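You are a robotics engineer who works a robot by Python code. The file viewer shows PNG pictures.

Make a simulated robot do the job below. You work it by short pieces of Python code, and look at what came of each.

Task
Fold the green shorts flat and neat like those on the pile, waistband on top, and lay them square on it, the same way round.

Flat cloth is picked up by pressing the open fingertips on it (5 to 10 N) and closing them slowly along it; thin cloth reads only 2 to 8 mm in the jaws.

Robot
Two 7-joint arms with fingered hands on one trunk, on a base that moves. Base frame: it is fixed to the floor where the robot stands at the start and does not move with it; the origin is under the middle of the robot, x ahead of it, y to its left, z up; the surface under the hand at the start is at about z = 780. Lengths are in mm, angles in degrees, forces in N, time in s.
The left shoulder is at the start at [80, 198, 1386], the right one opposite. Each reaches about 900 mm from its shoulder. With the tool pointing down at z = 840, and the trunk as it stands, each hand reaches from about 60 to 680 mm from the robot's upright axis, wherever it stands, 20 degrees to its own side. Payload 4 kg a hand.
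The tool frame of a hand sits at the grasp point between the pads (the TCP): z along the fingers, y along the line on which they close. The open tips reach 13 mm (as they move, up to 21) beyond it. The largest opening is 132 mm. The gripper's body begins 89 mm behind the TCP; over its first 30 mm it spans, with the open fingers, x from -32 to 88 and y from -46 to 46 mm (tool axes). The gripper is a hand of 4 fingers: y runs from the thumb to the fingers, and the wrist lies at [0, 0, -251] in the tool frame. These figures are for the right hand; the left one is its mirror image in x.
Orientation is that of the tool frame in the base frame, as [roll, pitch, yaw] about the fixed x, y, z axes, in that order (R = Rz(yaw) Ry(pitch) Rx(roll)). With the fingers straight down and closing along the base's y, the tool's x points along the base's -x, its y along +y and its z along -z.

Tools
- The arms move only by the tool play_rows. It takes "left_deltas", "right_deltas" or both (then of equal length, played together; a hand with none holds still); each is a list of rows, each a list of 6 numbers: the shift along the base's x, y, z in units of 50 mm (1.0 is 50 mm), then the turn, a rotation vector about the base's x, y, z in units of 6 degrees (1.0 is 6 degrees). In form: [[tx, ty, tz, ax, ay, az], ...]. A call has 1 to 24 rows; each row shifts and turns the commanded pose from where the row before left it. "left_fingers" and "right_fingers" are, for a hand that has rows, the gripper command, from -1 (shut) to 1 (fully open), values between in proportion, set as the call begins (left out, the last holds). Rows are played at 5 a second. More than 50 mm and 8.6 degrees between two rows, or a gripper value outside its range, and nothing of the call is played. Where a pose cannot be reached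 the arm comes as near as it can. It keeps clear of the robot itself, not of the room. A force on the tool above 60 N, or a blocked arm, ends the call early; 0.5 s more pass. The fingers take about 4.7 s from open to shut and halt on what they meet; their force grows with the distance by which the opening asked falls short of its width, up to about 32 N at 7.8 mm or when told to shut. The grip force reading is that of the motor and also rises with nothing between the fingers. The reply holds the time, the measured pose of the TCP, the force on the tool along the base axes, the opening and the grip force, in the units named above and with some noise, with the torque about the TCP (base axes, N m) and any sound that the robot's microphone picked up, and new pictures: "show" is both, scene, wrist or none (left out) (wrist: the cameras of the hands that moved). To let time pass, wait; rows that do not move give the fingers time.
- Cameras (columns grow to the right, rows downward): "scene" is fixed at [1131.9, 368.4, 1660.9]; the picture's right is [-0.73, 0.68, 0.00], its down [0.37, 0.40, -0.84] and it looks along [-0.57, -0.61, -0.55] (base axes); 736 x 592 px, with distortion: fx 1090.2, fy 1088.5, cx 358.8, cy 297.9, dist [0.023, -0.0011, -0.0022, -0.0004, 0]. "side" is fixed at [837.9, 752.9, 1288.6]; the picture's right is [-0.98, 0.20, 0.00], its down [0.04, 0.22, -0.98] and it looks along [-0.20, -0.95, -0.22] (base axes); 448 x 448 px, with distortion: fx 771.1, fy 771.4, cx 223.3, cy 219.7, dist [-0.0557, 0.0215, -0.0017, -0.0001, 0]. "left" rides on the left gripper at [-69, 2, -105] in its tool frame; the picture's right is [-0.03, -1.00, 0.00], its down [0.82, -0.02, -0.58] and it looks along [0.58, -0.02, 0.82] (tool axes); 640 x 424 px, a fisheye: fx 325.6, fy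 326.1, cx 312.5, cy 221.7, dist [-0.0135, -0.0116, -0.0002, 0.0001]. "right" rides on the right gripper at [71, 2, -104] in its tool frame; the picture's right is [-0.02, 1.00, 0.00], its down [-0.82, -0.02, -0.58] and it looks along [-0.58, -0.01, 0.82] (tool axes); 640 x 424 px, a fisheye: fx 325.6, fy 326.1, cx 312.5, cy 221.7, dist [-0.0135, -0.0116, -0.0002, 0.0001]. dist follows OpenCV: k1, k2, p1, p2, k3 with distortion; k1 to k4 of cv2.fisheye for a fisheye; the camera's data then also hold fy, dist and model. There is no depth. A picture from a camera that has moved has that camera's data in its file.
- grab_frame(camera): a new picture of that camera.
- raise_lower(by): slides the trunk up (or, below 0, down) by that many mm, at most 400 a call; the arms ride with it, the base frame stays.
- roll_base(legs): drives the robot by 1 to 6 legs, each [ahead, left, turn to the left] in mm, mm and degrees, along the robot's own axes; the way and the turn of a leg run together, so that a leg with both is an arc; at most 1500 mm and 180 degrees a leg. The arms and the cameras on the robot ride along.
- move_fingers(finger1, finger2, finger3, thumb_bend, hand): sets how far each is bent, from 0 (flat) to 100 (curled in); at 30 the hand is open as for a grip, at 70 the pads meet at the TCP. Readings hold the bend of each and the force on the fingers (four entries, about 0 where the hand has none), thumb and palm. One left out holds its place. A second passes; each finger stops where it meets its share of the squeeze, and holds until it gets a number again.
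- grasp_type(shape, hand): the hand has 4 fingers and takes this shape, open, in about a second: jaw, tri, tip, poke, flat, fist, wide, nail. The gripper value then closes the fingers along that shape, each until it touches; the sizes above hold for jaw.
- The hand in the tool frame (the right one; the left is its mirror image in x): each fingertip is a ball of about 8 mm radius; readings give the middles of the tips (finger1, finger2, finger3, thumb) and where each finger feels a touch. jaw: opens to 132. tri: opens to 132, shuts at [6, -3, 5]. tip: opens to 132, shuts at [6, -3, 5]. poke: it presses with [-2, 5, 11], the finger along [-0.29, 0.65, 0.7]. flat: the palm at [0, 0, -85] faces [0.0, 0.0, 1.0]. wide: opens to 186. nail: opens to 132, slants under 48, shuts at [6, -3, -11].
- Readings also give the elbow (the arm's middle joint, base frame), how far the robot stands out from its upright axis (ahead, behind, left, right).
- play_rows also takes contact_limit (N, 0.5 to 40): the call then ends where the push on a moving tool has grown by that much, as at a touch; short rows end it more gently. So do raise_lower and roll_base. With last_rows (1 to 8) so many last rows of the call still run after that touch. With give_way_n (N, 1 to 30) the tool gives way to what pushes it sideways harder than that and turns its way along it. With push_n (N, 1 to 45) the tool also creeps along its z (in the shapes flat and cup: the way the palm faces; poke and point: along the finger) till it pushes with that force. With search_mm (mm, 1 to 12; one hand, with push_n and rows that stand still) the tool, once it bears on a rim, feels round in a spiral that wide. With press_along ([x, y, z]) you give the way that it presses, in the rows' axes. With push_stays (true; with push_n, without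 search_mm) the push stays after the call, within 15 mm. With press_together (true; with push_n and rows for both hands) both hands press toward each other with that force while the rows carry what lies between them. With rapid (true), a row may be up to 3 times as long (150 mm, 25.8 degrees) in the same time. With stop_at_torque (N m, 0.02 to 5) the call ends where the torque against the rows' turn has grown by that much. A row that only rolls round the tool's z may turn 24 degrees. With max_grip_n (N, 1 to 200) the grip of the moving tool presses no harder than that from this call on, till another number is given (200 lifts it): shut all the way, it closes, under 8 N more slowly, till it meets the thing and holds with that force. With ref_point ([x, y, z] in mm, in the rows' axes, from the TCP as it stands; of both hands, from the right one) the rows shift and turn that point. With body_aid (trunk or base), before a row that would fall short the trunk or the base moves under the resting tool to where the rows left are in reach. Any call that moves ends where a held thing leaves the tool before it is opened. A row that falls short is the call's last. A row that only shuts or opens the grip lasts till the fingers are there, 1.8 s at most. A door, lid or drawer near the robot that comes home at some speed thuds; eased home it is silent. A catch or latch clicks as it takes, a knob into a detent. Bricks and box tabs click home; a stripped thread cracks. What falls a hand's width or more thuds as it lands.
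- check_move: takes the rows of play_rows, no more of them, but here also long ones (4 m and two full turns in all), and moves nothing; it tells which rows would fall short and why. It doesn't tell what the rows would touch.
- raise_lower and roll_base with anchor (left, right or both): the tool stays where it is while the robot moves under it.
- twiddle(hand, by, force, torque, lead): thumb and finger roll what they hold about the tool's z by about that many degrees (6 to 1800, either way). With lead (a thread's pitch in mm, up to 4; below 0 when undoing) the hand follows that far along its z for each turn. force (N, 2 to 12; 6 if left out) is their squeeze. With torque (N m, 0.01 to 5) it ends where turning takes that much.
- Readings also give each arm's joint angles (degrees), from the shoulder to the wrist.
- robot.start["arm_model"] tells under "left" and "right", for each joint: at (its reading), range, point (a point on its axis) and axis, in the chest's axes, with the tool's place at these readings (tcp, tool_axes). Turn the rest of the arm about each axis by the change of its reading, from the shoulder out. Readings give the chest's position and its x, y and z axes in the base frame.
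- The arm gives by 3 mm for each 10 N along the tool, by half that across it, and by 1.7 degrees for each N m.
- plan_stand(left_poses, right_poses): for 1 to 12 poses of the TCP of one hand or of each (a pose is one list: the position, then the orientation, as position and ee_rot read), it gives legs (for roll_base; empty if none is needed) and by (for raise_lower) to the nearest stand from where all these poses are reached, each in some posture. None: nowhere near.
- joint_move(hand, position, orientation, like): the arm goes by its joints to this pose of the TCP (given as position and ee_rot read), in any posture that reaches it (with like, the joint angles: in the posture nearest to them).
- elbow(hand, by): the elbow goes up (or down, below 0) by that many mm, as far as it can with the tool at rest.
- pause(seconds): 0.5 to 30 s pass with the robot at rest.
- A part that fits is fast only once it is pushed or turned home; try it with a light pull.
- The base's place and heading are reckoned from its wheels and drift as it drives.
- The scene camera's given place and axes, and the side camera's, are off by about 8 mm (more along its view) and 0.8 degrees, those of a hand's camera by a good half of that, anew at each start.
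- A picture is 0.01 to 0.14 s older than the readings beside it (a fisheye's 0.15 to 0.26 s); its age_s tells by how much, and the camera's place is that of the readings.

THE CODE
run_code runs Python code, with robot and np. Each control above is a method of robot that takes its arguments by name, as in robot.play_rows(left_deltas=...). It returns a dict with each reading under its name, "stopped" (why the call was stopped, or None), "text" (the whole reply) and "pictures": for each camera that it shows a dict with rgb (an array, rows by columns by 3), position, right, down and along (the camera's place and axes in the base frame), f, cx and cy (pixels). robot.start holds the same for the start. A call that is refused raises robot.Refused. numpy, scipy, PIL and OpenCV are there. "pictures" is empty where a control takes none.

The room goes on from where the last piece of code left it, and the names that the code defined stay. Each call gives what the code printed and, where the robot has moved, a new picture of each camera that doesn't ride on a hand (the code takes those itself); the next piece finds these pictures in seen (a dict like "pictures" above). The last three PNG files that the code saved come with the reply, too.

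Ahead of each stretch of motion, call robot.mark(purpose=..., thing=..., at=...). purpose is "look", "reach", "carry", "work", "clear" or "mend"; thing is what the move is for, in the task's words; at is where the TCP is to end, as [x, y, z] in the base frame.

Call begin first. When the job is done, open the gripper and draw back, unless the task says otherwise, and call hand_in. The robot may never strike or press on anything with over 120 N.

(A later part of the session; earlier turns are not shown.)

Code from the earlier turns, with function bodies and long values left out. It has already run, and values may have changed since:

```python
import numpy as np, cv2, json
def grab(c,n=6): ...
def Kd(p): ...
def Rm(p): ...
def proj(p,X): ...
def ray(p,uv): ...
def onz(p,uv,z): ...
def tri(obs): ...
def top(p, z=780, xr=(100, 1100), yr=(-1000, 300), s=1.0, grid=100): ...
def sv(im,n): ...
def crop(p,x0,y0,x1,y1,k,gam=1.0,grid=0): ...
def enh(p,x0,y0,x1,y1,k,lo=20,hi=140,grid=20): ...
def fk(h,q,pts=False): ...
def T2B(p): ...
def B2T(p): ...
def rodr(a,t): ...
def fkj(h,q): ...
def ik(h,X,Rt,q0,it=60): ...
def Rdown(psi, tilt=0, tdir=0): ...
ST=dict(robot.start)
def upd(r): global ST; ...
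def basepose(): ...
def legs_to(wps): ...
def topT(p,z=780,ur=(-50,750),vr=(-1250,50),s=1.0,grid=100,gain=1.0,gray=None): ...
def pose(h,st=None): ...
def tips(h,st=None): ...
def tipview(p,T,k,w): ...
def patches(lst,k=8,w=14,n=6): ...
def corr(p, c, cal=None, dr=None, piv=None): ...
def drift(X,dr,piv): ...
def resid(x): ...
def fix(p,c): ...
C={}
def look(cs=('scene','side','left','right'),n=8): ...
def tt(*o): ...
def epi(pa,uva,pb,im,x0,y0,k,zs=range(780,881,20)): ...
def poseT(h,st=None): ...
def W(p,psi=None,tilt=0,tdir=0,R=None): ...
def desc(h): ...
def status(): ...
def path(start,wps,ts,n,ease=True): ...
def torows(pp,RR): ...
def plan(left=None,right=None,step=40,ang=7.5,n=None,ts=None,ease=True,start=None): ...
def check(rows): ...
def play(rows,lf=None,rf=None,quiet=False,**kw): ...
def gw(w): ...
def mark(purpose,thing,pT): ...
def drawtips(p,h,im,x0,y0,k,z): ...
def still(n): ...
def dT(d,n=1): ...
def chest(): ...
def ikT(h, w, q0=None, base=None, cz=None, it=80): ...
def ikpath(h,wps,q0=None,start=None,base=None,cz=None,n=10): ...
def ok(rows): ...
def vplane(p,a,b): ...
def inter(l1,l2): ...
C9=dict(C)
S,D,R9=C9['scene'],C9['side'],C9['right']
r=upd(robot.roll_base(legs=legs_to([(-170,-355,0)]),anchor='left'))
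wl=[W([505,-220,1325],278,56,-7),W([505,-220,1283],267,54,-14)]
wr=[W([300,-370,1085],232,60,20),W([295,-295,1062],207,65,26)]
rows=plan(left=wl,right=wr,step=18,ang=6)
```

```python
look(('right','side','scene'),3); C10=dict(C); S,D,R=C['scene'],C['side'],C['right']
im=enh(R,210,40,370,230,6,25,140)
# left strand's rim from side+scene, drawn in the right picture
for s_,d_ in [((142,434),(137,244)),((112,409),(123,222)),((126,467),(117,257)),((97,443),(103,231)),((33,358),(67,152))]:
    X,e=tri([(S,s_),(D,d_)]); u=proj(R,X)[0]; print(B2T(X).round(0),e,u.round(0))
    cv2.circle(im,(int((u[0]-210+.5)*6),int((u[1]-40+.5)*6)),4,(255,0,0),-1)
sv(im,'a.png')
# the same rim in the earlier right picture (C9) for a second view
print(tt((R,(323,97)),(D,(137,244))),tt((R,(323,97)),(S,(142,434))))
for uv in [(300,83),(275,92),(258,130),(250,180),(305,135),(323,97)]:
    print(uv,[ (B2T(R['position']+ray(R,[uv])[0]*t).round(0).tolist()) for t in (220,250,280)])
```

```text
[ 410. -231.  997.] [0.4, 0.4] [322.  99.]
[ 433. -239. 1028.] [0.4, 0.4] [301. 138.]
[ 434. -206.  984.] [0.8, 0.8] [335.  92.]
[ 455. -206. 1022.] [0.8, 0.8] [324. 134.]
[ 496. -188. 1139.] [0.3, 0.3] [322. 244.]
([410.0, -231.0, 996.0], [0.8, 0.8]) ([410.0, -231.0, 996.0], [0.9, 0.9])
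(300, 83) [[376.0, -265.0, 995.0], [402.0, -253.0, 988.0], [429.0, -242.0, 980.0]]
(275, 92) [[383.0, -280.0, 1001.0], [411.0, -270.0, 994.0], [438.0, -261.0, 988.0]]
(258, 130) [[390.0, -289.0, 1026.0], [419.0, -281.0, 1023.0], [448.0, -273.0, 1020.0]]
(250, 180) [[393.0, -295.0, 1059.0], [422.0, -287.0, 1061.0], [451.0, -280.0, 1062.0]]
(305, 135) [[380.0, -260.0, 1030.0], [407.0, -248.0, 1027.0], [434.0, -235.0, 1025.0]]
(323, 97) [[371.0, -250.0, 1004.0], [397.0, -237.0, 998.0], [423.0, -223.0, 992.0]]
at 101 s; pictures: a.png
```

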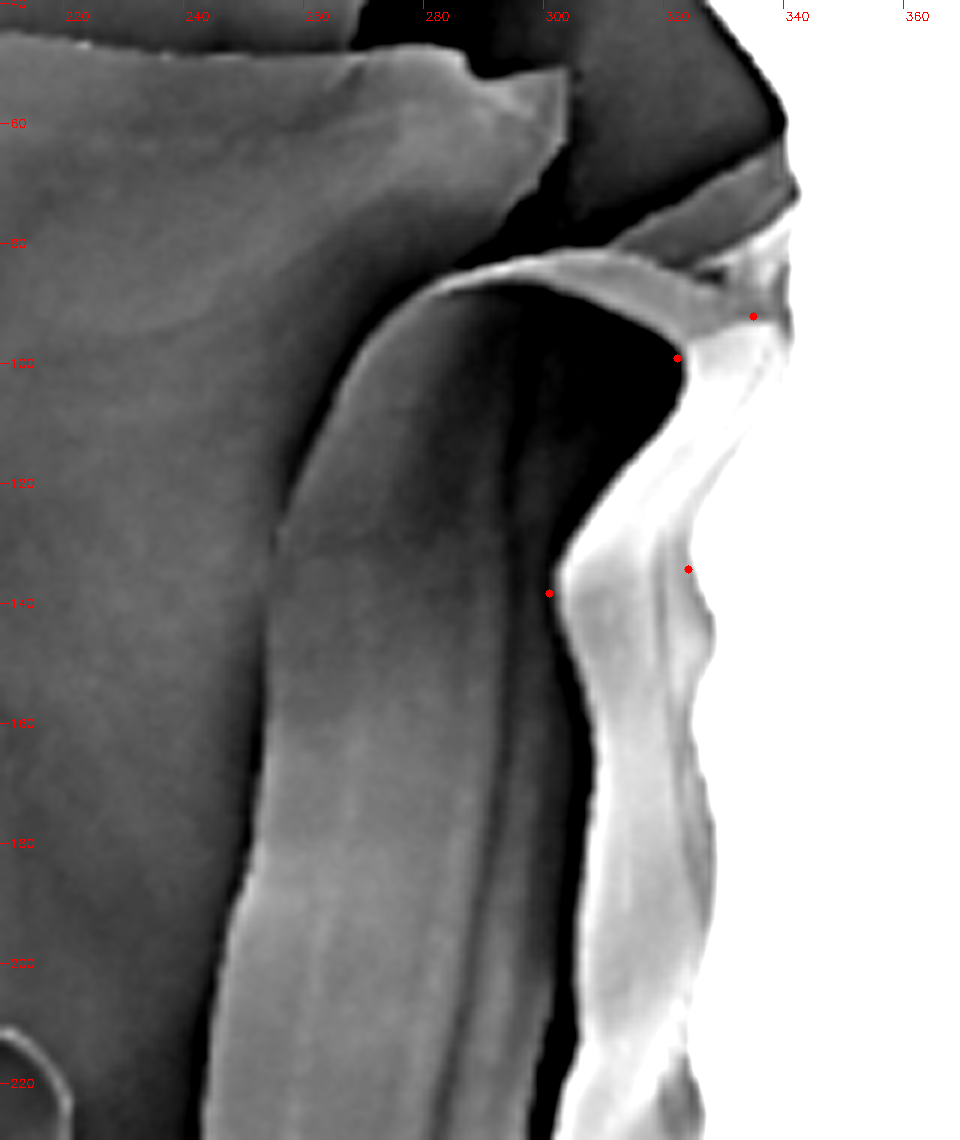

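```python
for td in (30,35,40,45):
    print(td,ikpath('right',[W([390,-270,1024],td+180,68,td),W([442,-235,1002],td+180,68,td)],n=6))
```

```text
30 (array([-32.80148353,  13.43515701, -12.14657785,  97.83101585,
       162.        ,  36.48539493,  89.20910489]), (np.float64(4.157718991597788), np.float64(1.720252763794608)), (np.float64(4.060548705557296), np.float64(1.720252763794608)))
35 (array([-33.63844208,  13.37759393, -12.12367887,  98.0695704 ,
       162.        ,  36.87391904,  87.42963602]), (np.float64(13.829897390253146), np.float64(5.570771717813807)), (np.float64(13.15195137933474), np.float64(5.570771717813807)))
40 (array([-34.46613889,  13.35952125, -12.1236763 ,  98.45488698,
       162.        ,  37.65161071,  85.41081079]), (np.float64(23.41555806592254), np.float64(9.416048329309964)), (np.float64(22.219937888050072), np.float64(9.416048329309964)))
45 (array([-35.28856413,  19.43486514, -24.        , 104.427809  ,
       162.        ,  38.39706591,  83.37236705]), (np.float64(32.912823015291714), np.float64(13.262242408384932)), (np.float64(31.252510780685295), np.float64(13.262242408384932)))
at 101 s; pictures: none, as the robot has not moved
```

```python
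G=np.array([444,-233,1001.]); Rg=Rdown(207,68,27)
rows=plan(right=[W(G-55*Rg[:,2],R=Rg)],step=25)
ok(rows)
mark('reach','waistband corner of the green shorts',G)
play(rows,rf=gw(72))
look(('right','side'),2); C11=dict(C); R=C['right']
im=crop(R,100,0,540,330,3,0.7)
p,Rr=pose('right')
for t in tips('right'):
    for s in (25,55):
        u=proj(R,t+s*Rr[:,2])[0]; cv2.drawMarker(im,(int((u[0]-100+.5)*3),int((u[1]+.5)*3)),(255,0,0) if s==55 else (255,255,0),0,12,1)
sv(im,'a.png')
```

```text
6 rows; every row is in reach
right joints allow a turn about the tool's z of: [80.0, -270.0]
t 102.6 stopped None base [-170. -354.] 0.2 chest z 1414.1
left T[503.8, -218.7, 1283.3] x=[-0.13, -0.98, 0.16] z=[0.78, -0.2, -0.59] w=0.6 gf=31.8 F=[2.3, 0.5, 0.0] ff=[0.0, 0.0, 0.0, 0.0, 0.1, 0.0] q=[-2, 21, 31, 99, 149, 121, -36]
right T[398.8, -257.1, 1020.5] x=[-0.34, -0.17, -0.93] z=[0.83, 0.42, -0.38] w=71.9 gf=0.1 F=[-0.2, 1.3, 1.2] ff=[0.0, 0.1, 0.1, 0.0, 0.0, 0.1] q=[-34, -11, 21, 92, 157, 40, 93]
at 103 s; pictures: scene, side, a.png
```

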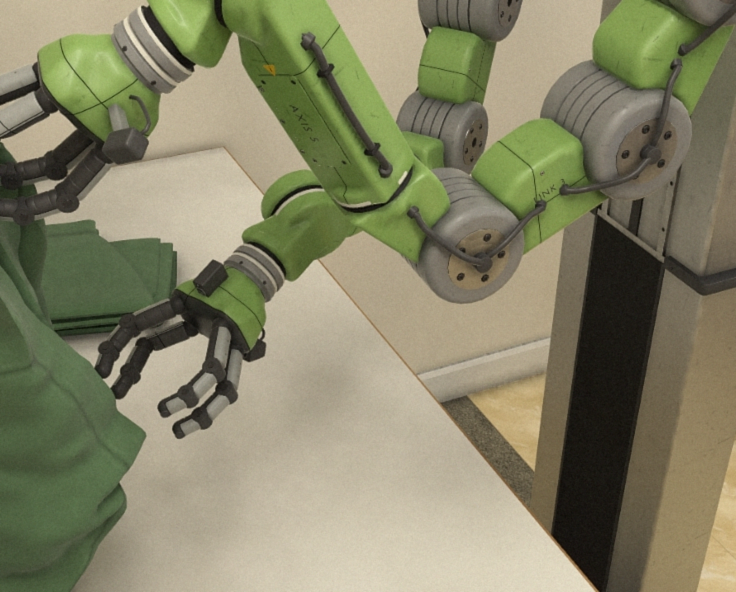

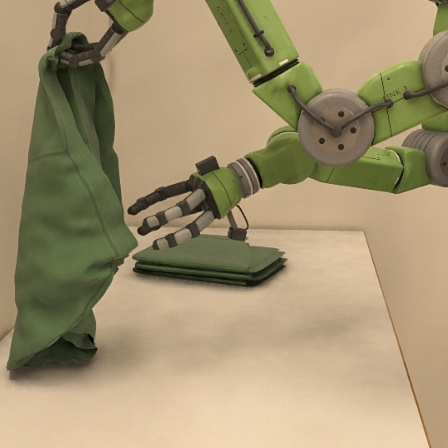

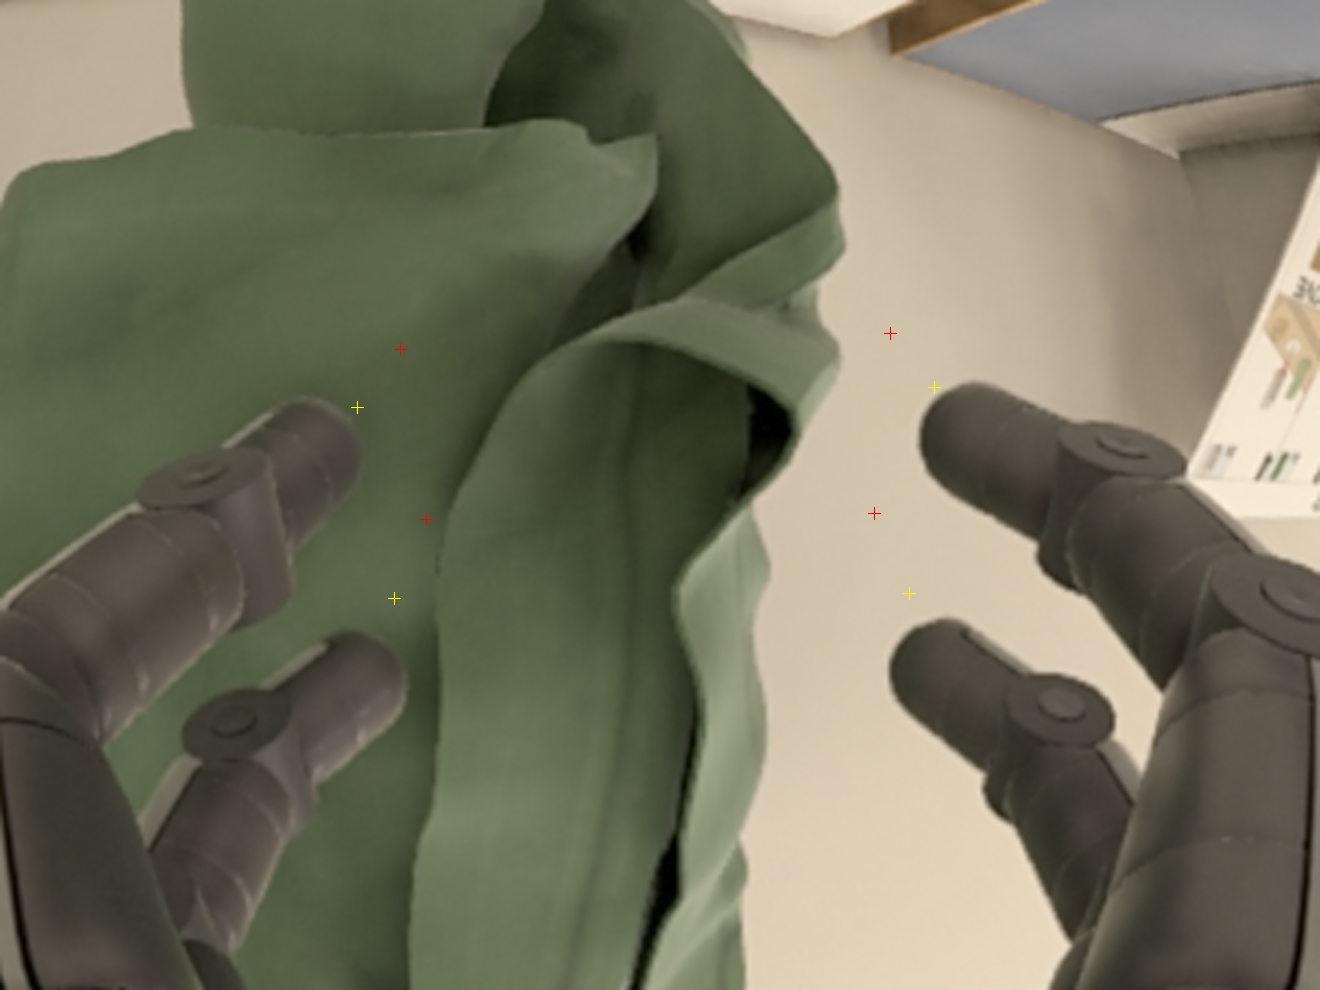

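```python
Ra,Rb=C10['right'],C11['right']
p,Rr=pose('right')
def tool(X): return ((X-p)@Rr).round(0).tolist()
f=lambda x,y:(100+x/3-.5,y/3-.5)
for nm,a,b in [('left corner',(323,99),f(797,430)),('left kink',(302,137),f(678,595)),('bottom',(295,85),f(630,338)),('right rim',(256,128),f(450,510)),('right rim2',(251,183),f(425,825)),('right rim0',(274,93),f(545,357)),('hem corner',(303,51),f(655,135)),('hem bump',(281,47),f(555,120)),('hem far',(173,51),f(20,172))]:
    X,e=tri([(Ra,a),(Rb,b)]); print(nm,B2T(X).round(0),e,'tool',tool(X))
```

```text
left corner [ 395. -237.  999.] [1.2, 1.2] tool [17.0, 20.0, 13.0]
left kink [ 428. -239. 1026.] [1.8, 1.8] tool [-18.0, 3.0, 30.0]
bottom [ 419. -250.  985.] [0.8, 0.8] tool [25.0, -3.0, 34.0]
right rim [ 490. -261. 1013.] [1.9, 1.9] tool [-24.0, -44.0, 77.0]
right rim2 [ 444. -280. 1065.] [0.6, 0.6] tool [-52.0, -41.0, 11.0]
right rim0 [ 447. -255.  986.] [3.2, 3.2] tool [16.0, -20.0, 53.0]
hem corner [ 439. -234.  945.] [1.3, 1.3] tool [52.0, 2.0, 71.0]
hem bump [ 421. -261.  951.] [1.6, 1.6] tool [57.0, -13.0, 43.0]
hem far [ 477. -347.  939.] [0.9, 0.9] tool [64.0, -116.0, 57.0]
at 103 s; pictures: none, as the robot has not moved
```

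```python
p,Rr=poseT('right')
G=p+Rr@[-2,-8,54]
rows=plan(right=[W(p+Rr@[-1,-8,8],R=Rg),W(G,R=Rg)],step=12)
ok(rows)
mark('reach','waistband corner of the green shorts',G)
play(rows,rf=gw(88))
look(('right','side','scene'),2); C12=dict(C); R=C['right']
sv(crop(R,100,0,540,330,3,0.7),'a.png'); sv(crop(C['side'],60,170,200,310,6,0.7),'b.png')
```

```text
6 rows; every row is in reach
right joints allow a turn about the tool's z of: [80.0, -270.0]
t 104.3 stopped None base [-170. -354.] 0.2 chest z 1414.0
left T[503.8, -218.5, 1283.3] x=[-0.13, -0.98, 0.16] z=[0.78, -0.2, -0.59] w=0.6 gf=32.4 F=[2.9, -0.1, -0.8] ff=[0.0, 0.1, 0.1, 0.0, 0.0, 0.0] q=[-2, 21, 31, 99, 149, 121, -36]
right T[447.9, -240.4, 1002.8] x=[-0.33, -0.16, -0.93] z=[0.83, 0.42, -0.37] w=84.7 gf=0.1 F=[0.1, 1.5, 0.8] ff=[0.1, 0.0, 0.0, 0.0, 0.0, 0.0] q=[-32, -1, 17, 81, 161, 34, 92]
at 105 s; pictures: scene, side, a.png, b.png
```

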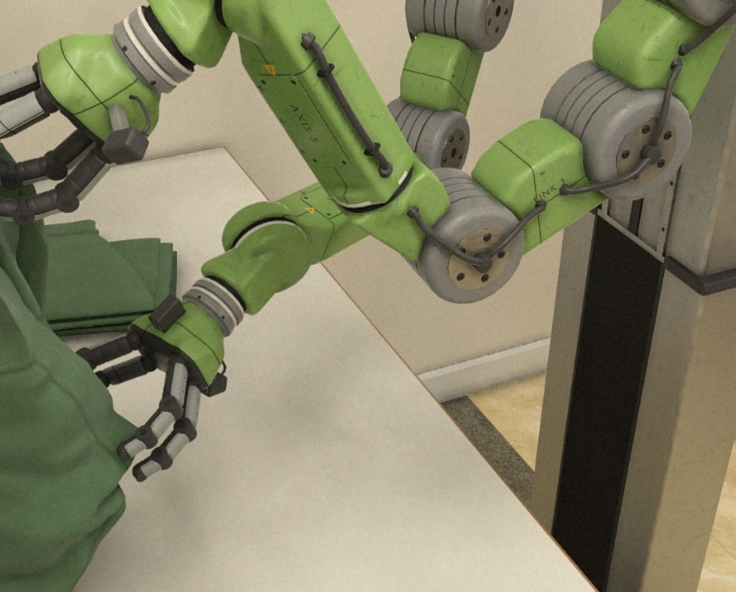

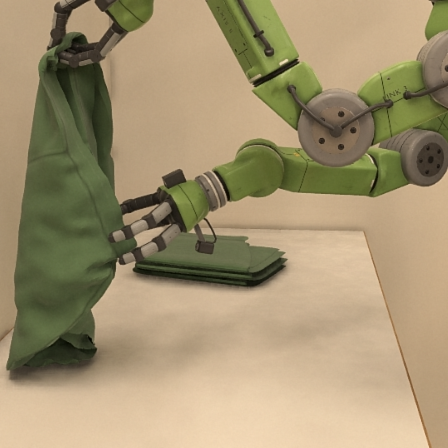

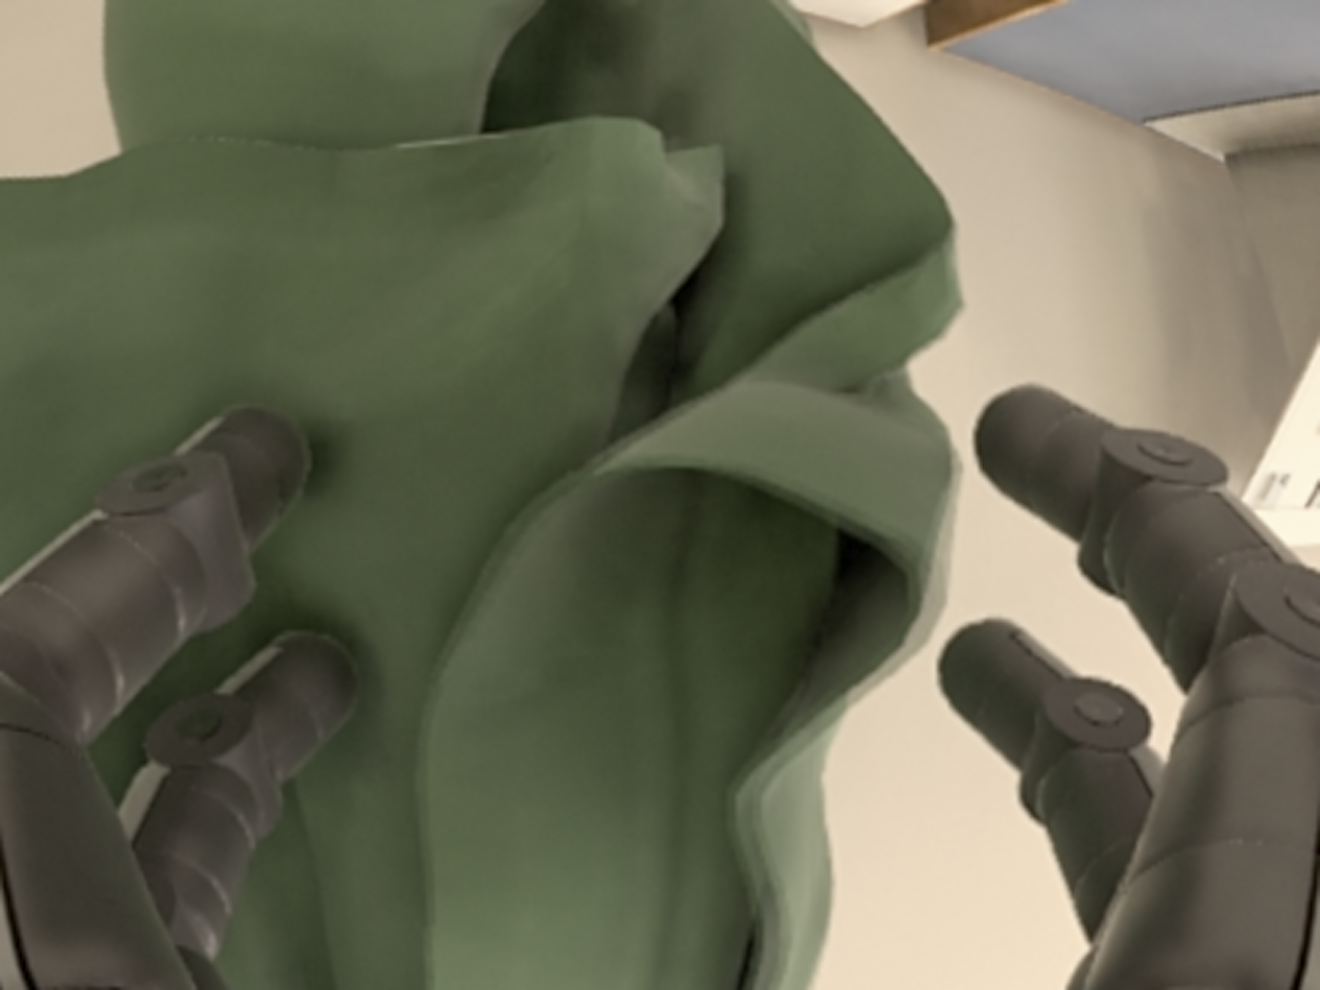

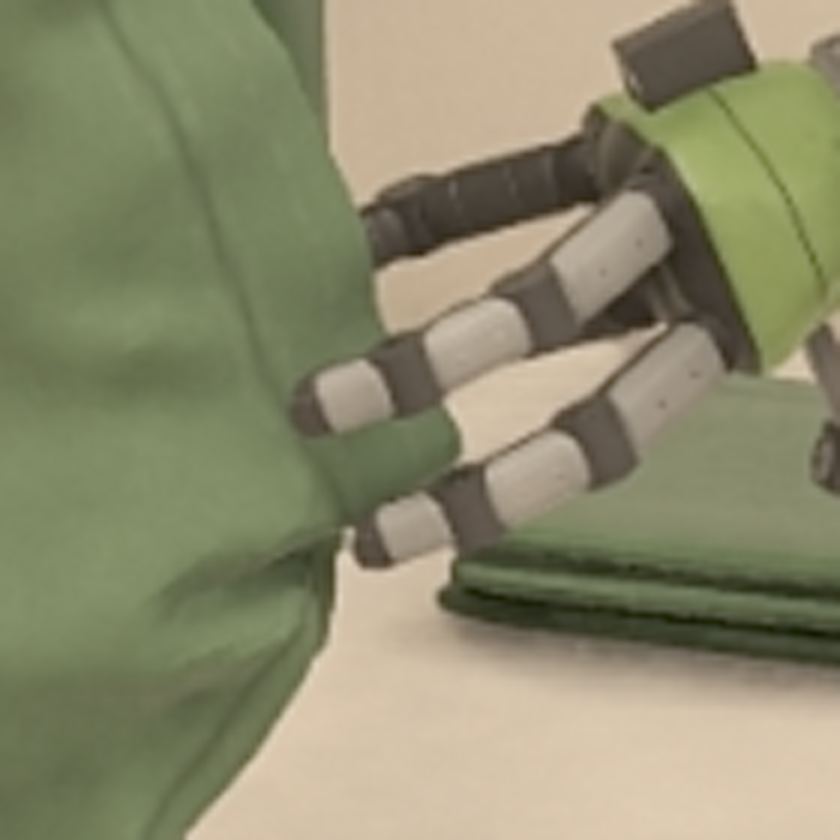

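```python
p,Rr=poseT('right')
d=Rr@[-5,6,-3]
r=play({'right':np.r_[dT(d,4),still(12)]},rf=-1)
print(ST['right_fingertips'])
look(('right',),2); sv(crop(C['right'],100,0,540,330,3,0.7),'a.png')
```

```text
right joints allow a turn about the tool's z of: [80.0, -270.0]
t 108.5 stopped None base [-170. -354.] 0.2 chest z 1414.0
left T[503.8, -218.7, 1283.3] x=[-0.13, -0.98, 0.16] z=[0.78, -0.2, -0.59] w=0.6 gf=32.1 F=[2.8, -0.0, -1.0] ff=[0.0, 0.0, 0.0, 0.1, 0.0, 0.1] q=[-2, 21, 31, 99, 149, 121, -36]
right T[444.8, -236.3, 1008.6] x=[-0.33, -0.16, -0.93] z=[0.83, 0.42, -0.37] w=0.0 gf=21.7 F=[1.0, 0.9, 0.6] ff=[0.0, 0.0, 0.1, 0.0, 0.1, 0.0] q=[-33, -1, 18, 82, 160, 35, 93]
[[17.4, 9.7, 8.5], [-17.8, 8.8, 7.6], [-17.8, -9.0, 8.0], [17.8, -9.1, 6.9]]
at 109 s; pictures: scene, side, a.png
```

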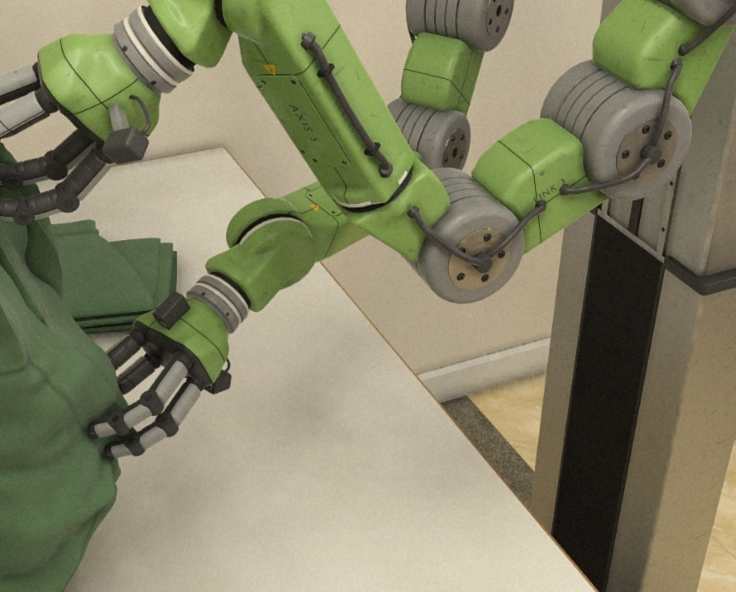

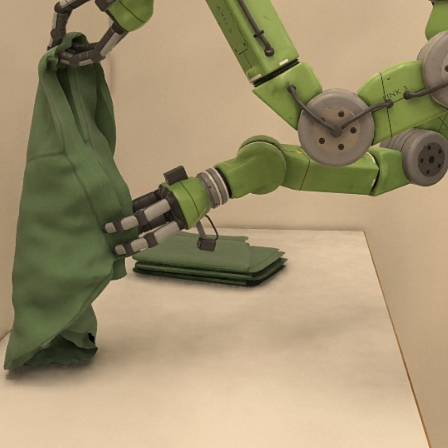

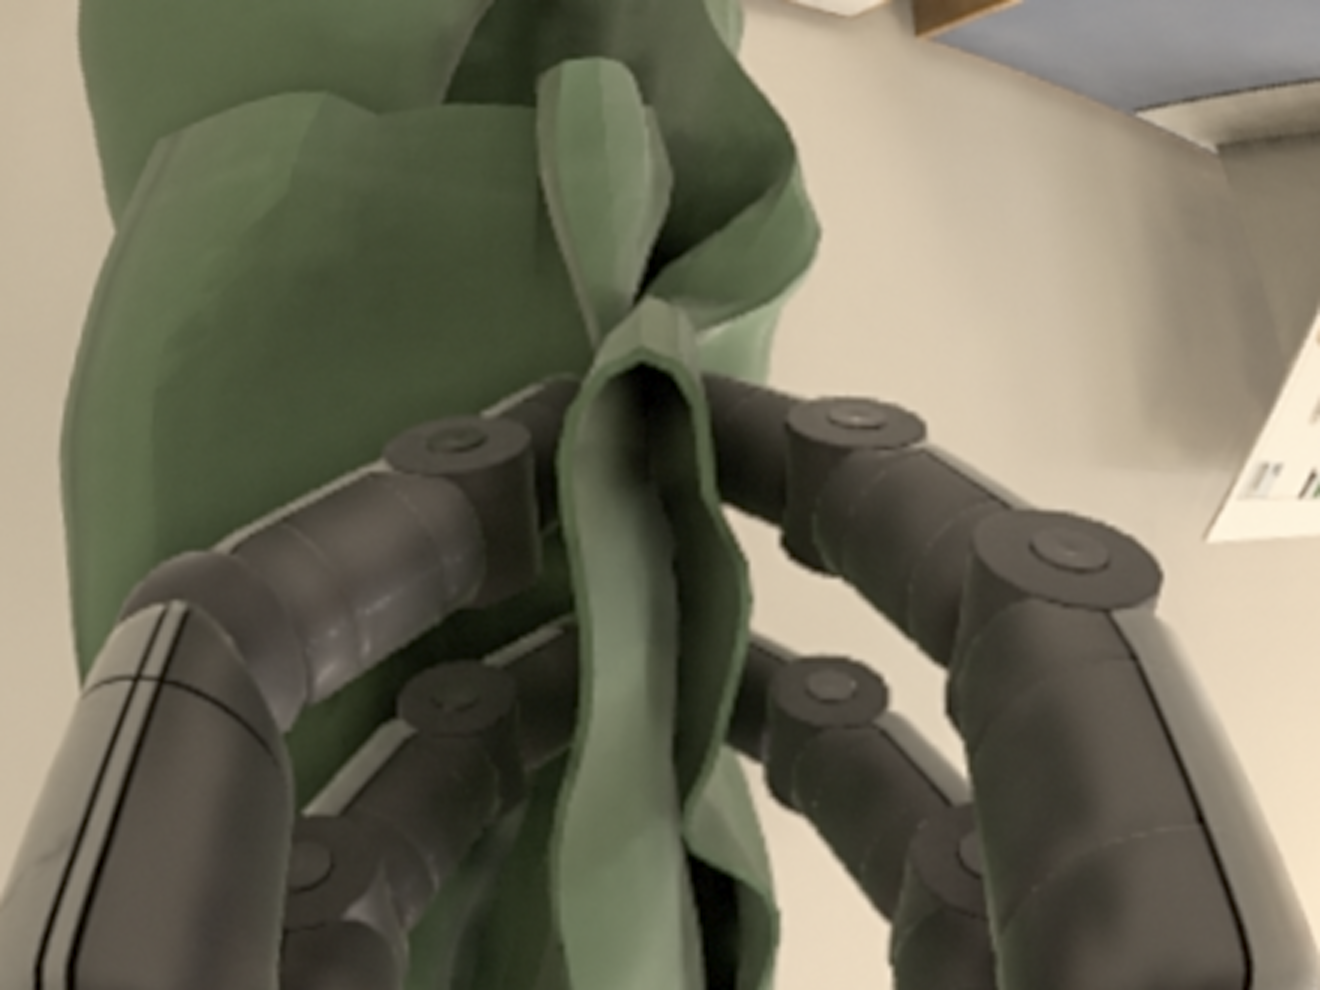

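```python
p,Rr=poseT('right')
mark('mend','waistband corner of the green shorts',p+Rr@[0,2,-12])
r=play({'right':np.r_[still(3),dT(Rr@[0,2,-12],4),still(3)]},rf=gw(30))
print(ST['right_fingertips'])
look(('right',),2); sv(crop(C['right'],100,0,540,330,3,0.7),'a.png')
```

```text
right joints allow a turn about the tool's z of: [80.0, -270.0]
t 111.5 stopped None base [-170. -354.] 0.2 chest z 1414.0
left T[503.8, -218.7, 1283.5] x=[-0.13, -0.98, 0.16] z=[0.78, -0.2, -0.59] w=0.6 gf=31.8 F=[2.9, -0.1, -0.7] ff=[0.0, 0.0, 0.1, 0.0, 0.0, 0.0] q=[-2, 21, 31, 99, 149, 121, -36]
right T[433.2, -239.5, 1012.8] x=[-0.33, -0.16, -0.93] z=[0.83, 0.42, -0.37] w=12.5 gf=0.9 F=[0.1, 1.9, -0.7] ff=[0.0, 0.0, 0.0, 0.0, 0.0, 0.1] q=[-33, -4, 18, 84, 159, 37, 93]
[[17.9, 13.5, 4.9], [-18.0, 13.0, 5.3], [-18.1, -12.8, 5.7], [17.8, -12.7, 4.4]]
at 113 s; pictures: scene, side, a.png
```

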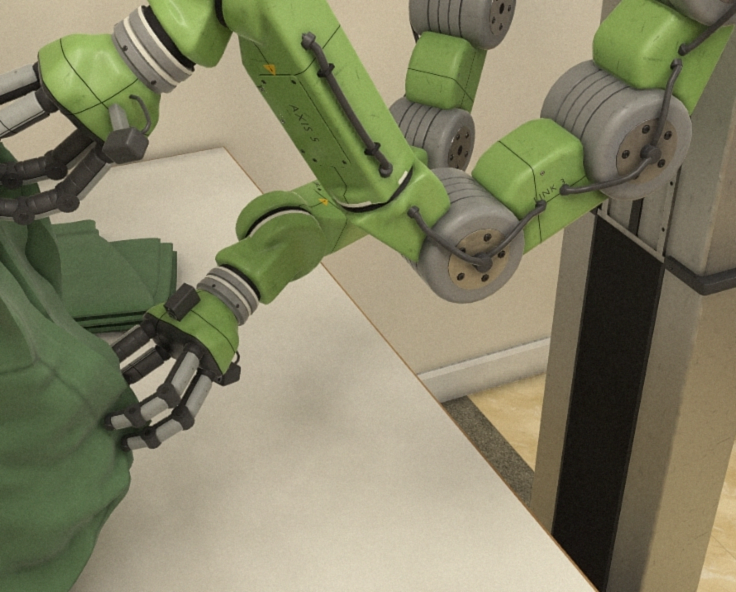

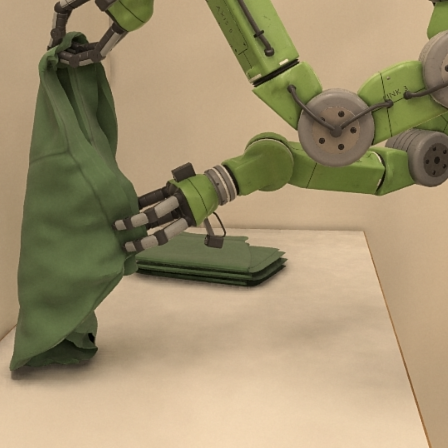

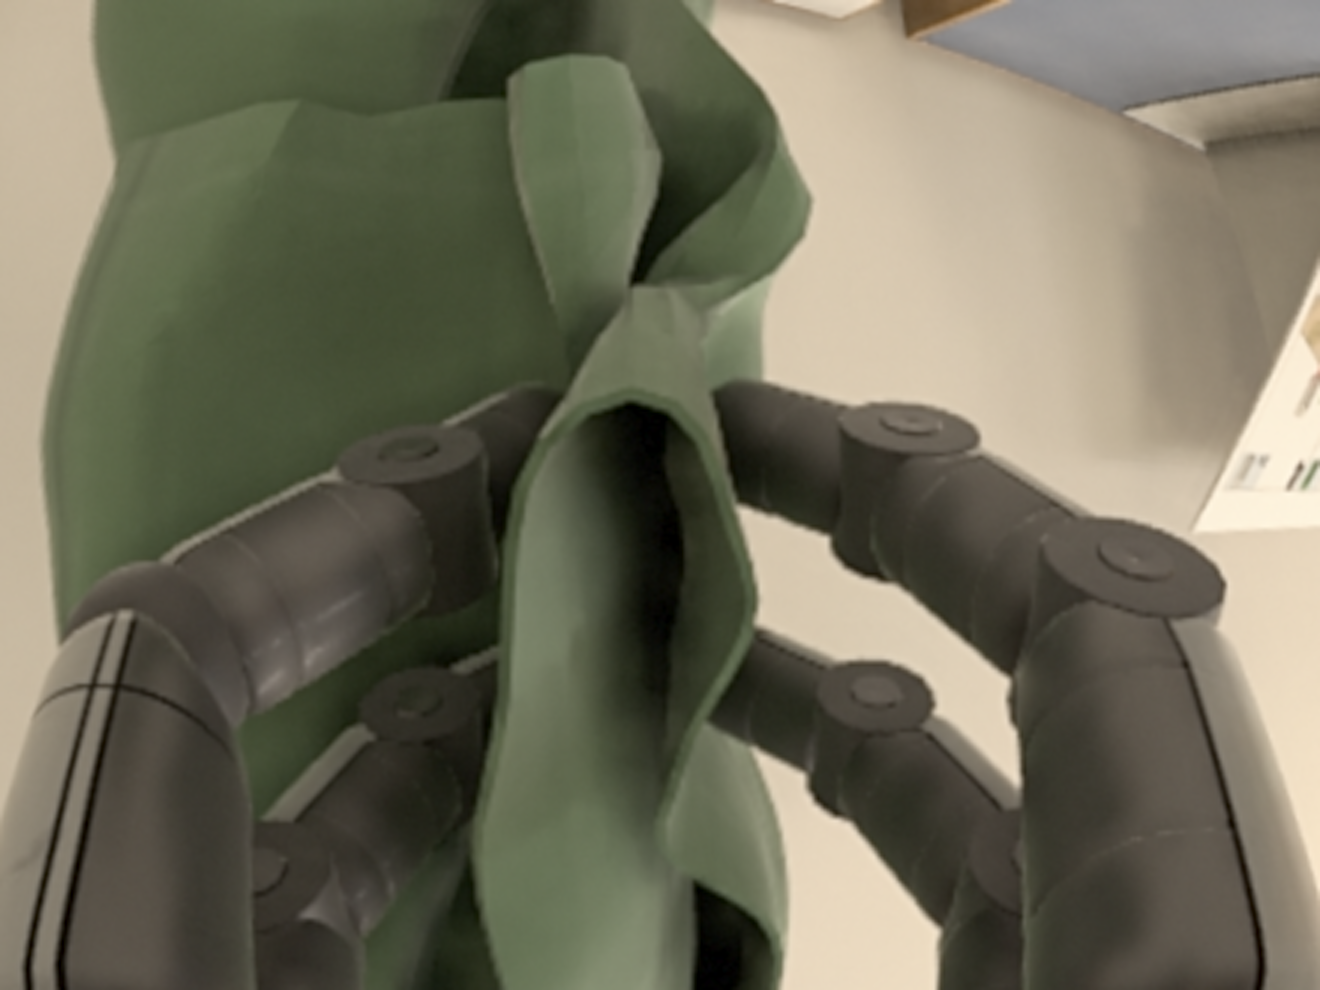

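```python
r=upd(robot.pause(seconds=0.8)); status(); print(ST['right_fingertips'])
look(('right',),2); sv(crop(C['right'],100,0,540,330,3,0.7),'a.png')
```

```text
t 113.5 stopped None base [-170. -354.] 0.2 chest z 1414.0
left T[503.7, -218.7, 1283.4] x=[-0.13, -0.98, 0.16] z=[0.78, -0.2, -0.59] w=0.6 gf=32.2 F=[2.8, -0.2, -0.7] ff=[0.0, 0.1, 0.1, 0.1, 0.1, 0.0] q=[-2, 21, 31, 99, 149, 121, -36]
right T[433.2, -239.5, 1012.8] x=[-0.33, -0.16, -0.93] z=[0.83, 0.42, -0.37] w=12.5 gf=1.0 F=[0.2, 1.8, -0.7] ff=[0.0, 0.0, 0.0, 0.0, 0.0, 0.0] q=[-33, -4, 18, 84, 159, 37, 93]
[[17.9, 13.5, 4.9], [-18.0, 13.0, 5.3], [-18.1, -12.8, 5.7], [17.8, -12.7, 4.4]]
at 113 s; pictures: scene, side, a.png
```

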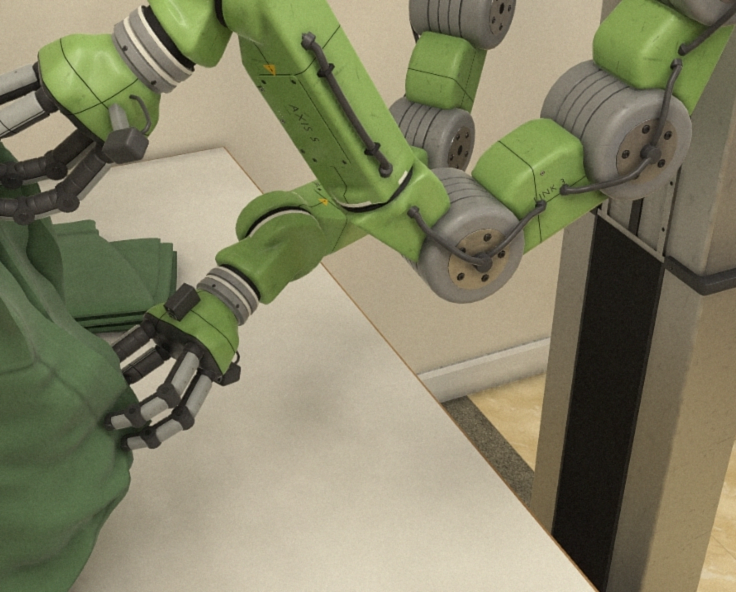

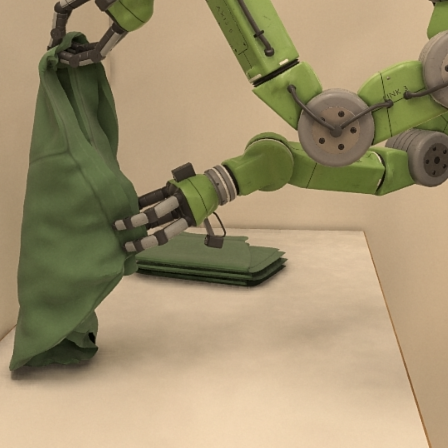

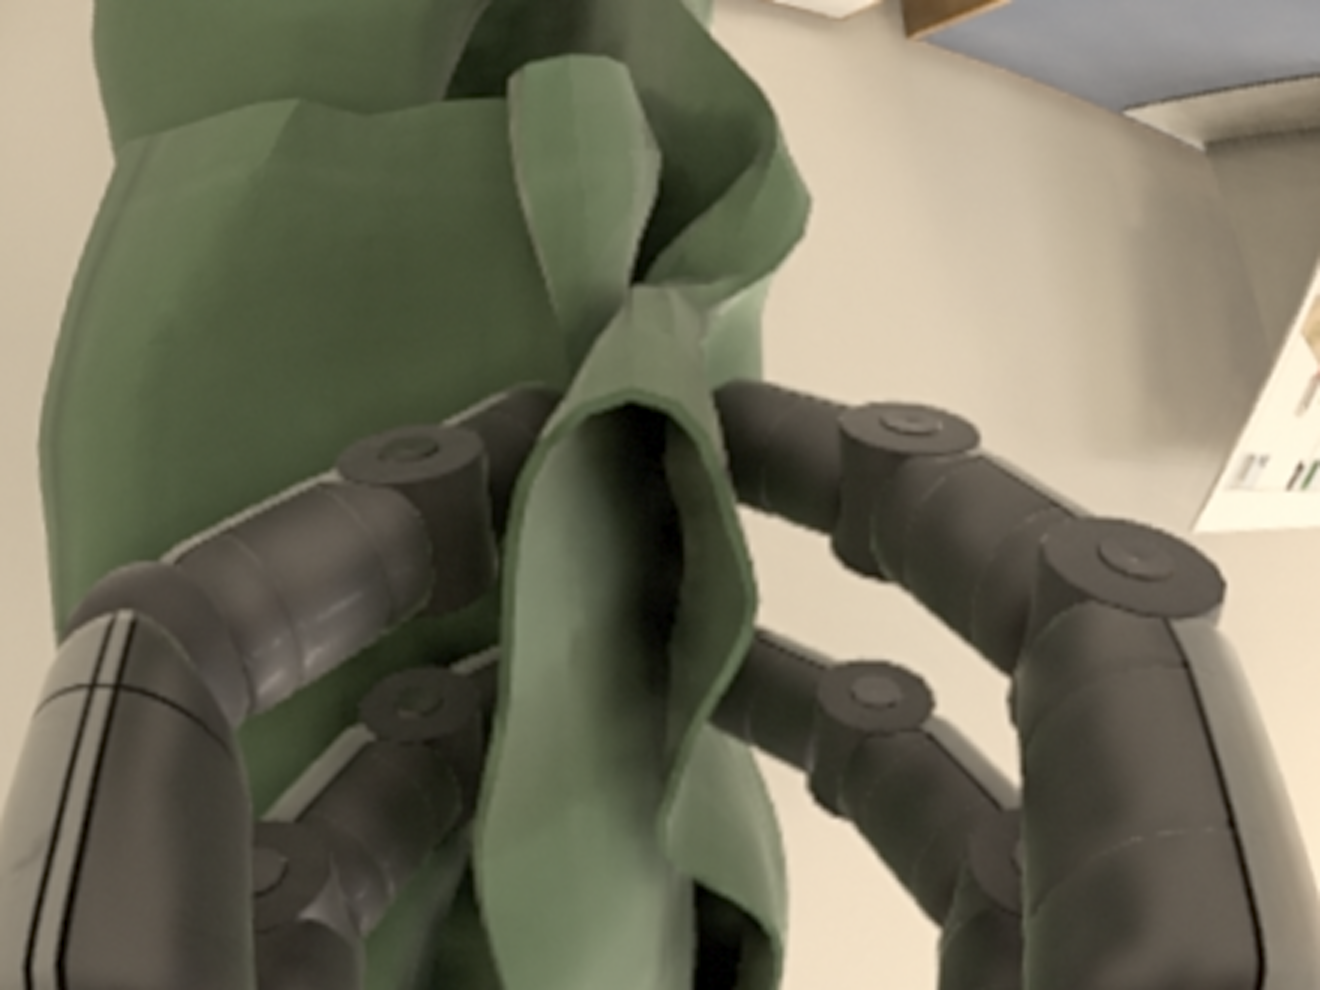

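```python
r=play({'right':still(6)},rf=gw(45)); print(r['right_bend'],ST['right_fingertips'])
look(('right',),2); sv(crop(C['right'],100,0,540,330,3,0.7),'a.png')
```

```text
right joints allow a turn about the tool's z of: [80.0, -270.0]
t 115.4 stopped None base [-170. -354.] 0.2 chest z 1414.0
left T[503.7, -218.7, 1283.4] x=[-0.13, -0.98, 0.16] z=[0.78, -0.2, -0.59] w=0.6 gf=31.5 F=[2.8, -0.2, -0.8] ff=[0.0, 0.1, 0.1, 0.0, 0.1, 0.0] q=[-2, 21, 31, 99, 149, 121, -36]
right T[433.2, -239.5, 1012.8] x=[-0.33, -0.16, -0.93] z=[0.83, 0.42, -0.37] w=44.5 gf=0.1 F=[0.2, 1.8, -0.6] ff=[0.0, 0.0, 0.0, 0.1, 0.0, 0.1] q=[-33, -4, 18, 84, 159, 37, 93]
[56.0, 56.0, 56.0, 56.0] [[18.4, 30.3, 4.7], [-18.1, 29.8, 5.0], [-17.7, -30.4, 5.6], [17.5, -30.2, 5.0]]
at 115 s; pictures: scene, side, a.png
```

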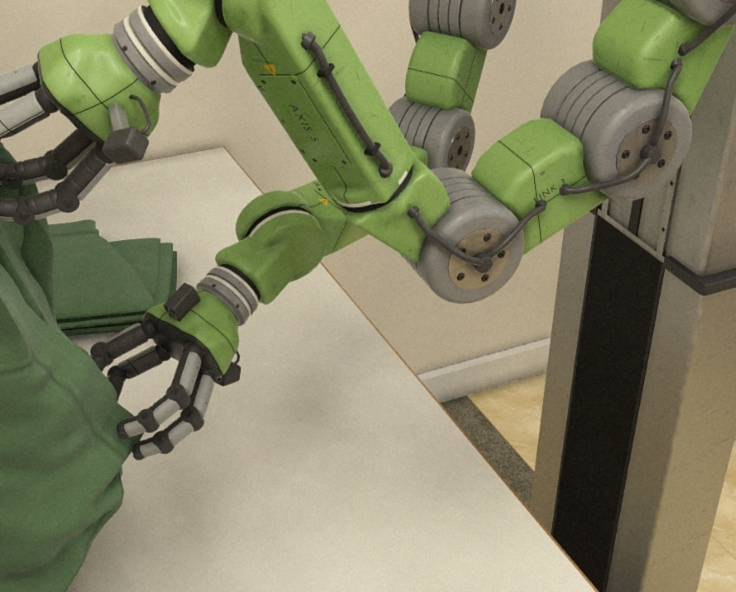

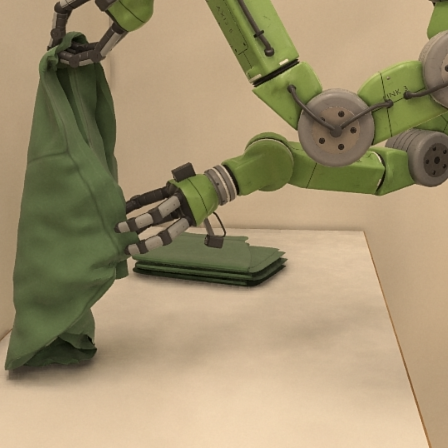

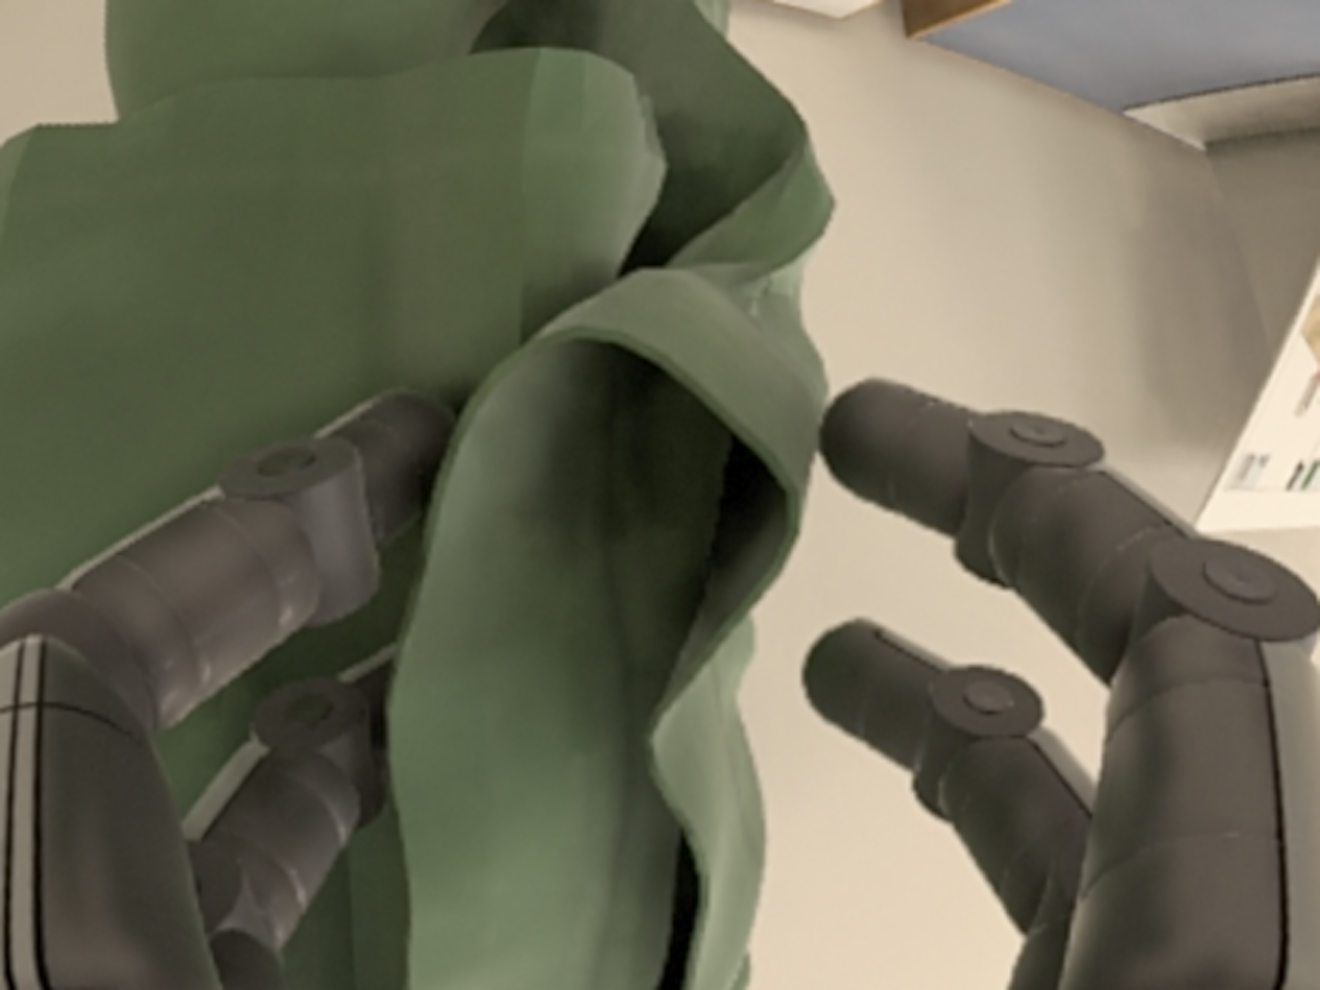

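```python
p,Rr=poseT('right')
d=Rr@[0,-14,-3]
mark('mend','waistband corner of the green shorts',p+d)
r=play({'right':np.r_[dT(d,6),still(5)]},rf=-1)
print(ST['right_fingertips'])
look(('right',),2); sv(crop(C['right'],100,0,540,330,3,0.7),'a.png')
```

```text
right joints allow a turn about the tool's z of: [80.0, -260.0]
t 118.1 stopped None base [-170. -354.] 0.2 chest z 1414.0
left T[503.7, -218.7, 1283.4] x=[-0.13, -0.98, 0.16] z=[0.78, -0.2, -0.59] w=0.6 gf=31.9 F=[2.9, -0.1, -1.0] ff=[0.0, 0.0, 0.0, 0.1, 0.1, 0.0] q=[-2, 21, 31, 99, 149, 121, -36]
right T[437.6, -253.3, 1013.7] x=[-0.33, -0.16, -0.93] z=[0.83, 0.42, -0.37] w=0.0 gf=31.4 F=[0.2, 2.1, 0.3] ff=[0.0, 0.1, 0.1, 0.0, 0.0, 0.0] q=[-31, -4, 19, 85, 163, 36, 89]
[[17.8, 9.6, 6.6], [-17.8, 8.4, 8.0], [-17.5, -7.9, 6.4], [18.4, -7.0, 6.8]]
at 118 s; pictures: scene, side, a.png
```

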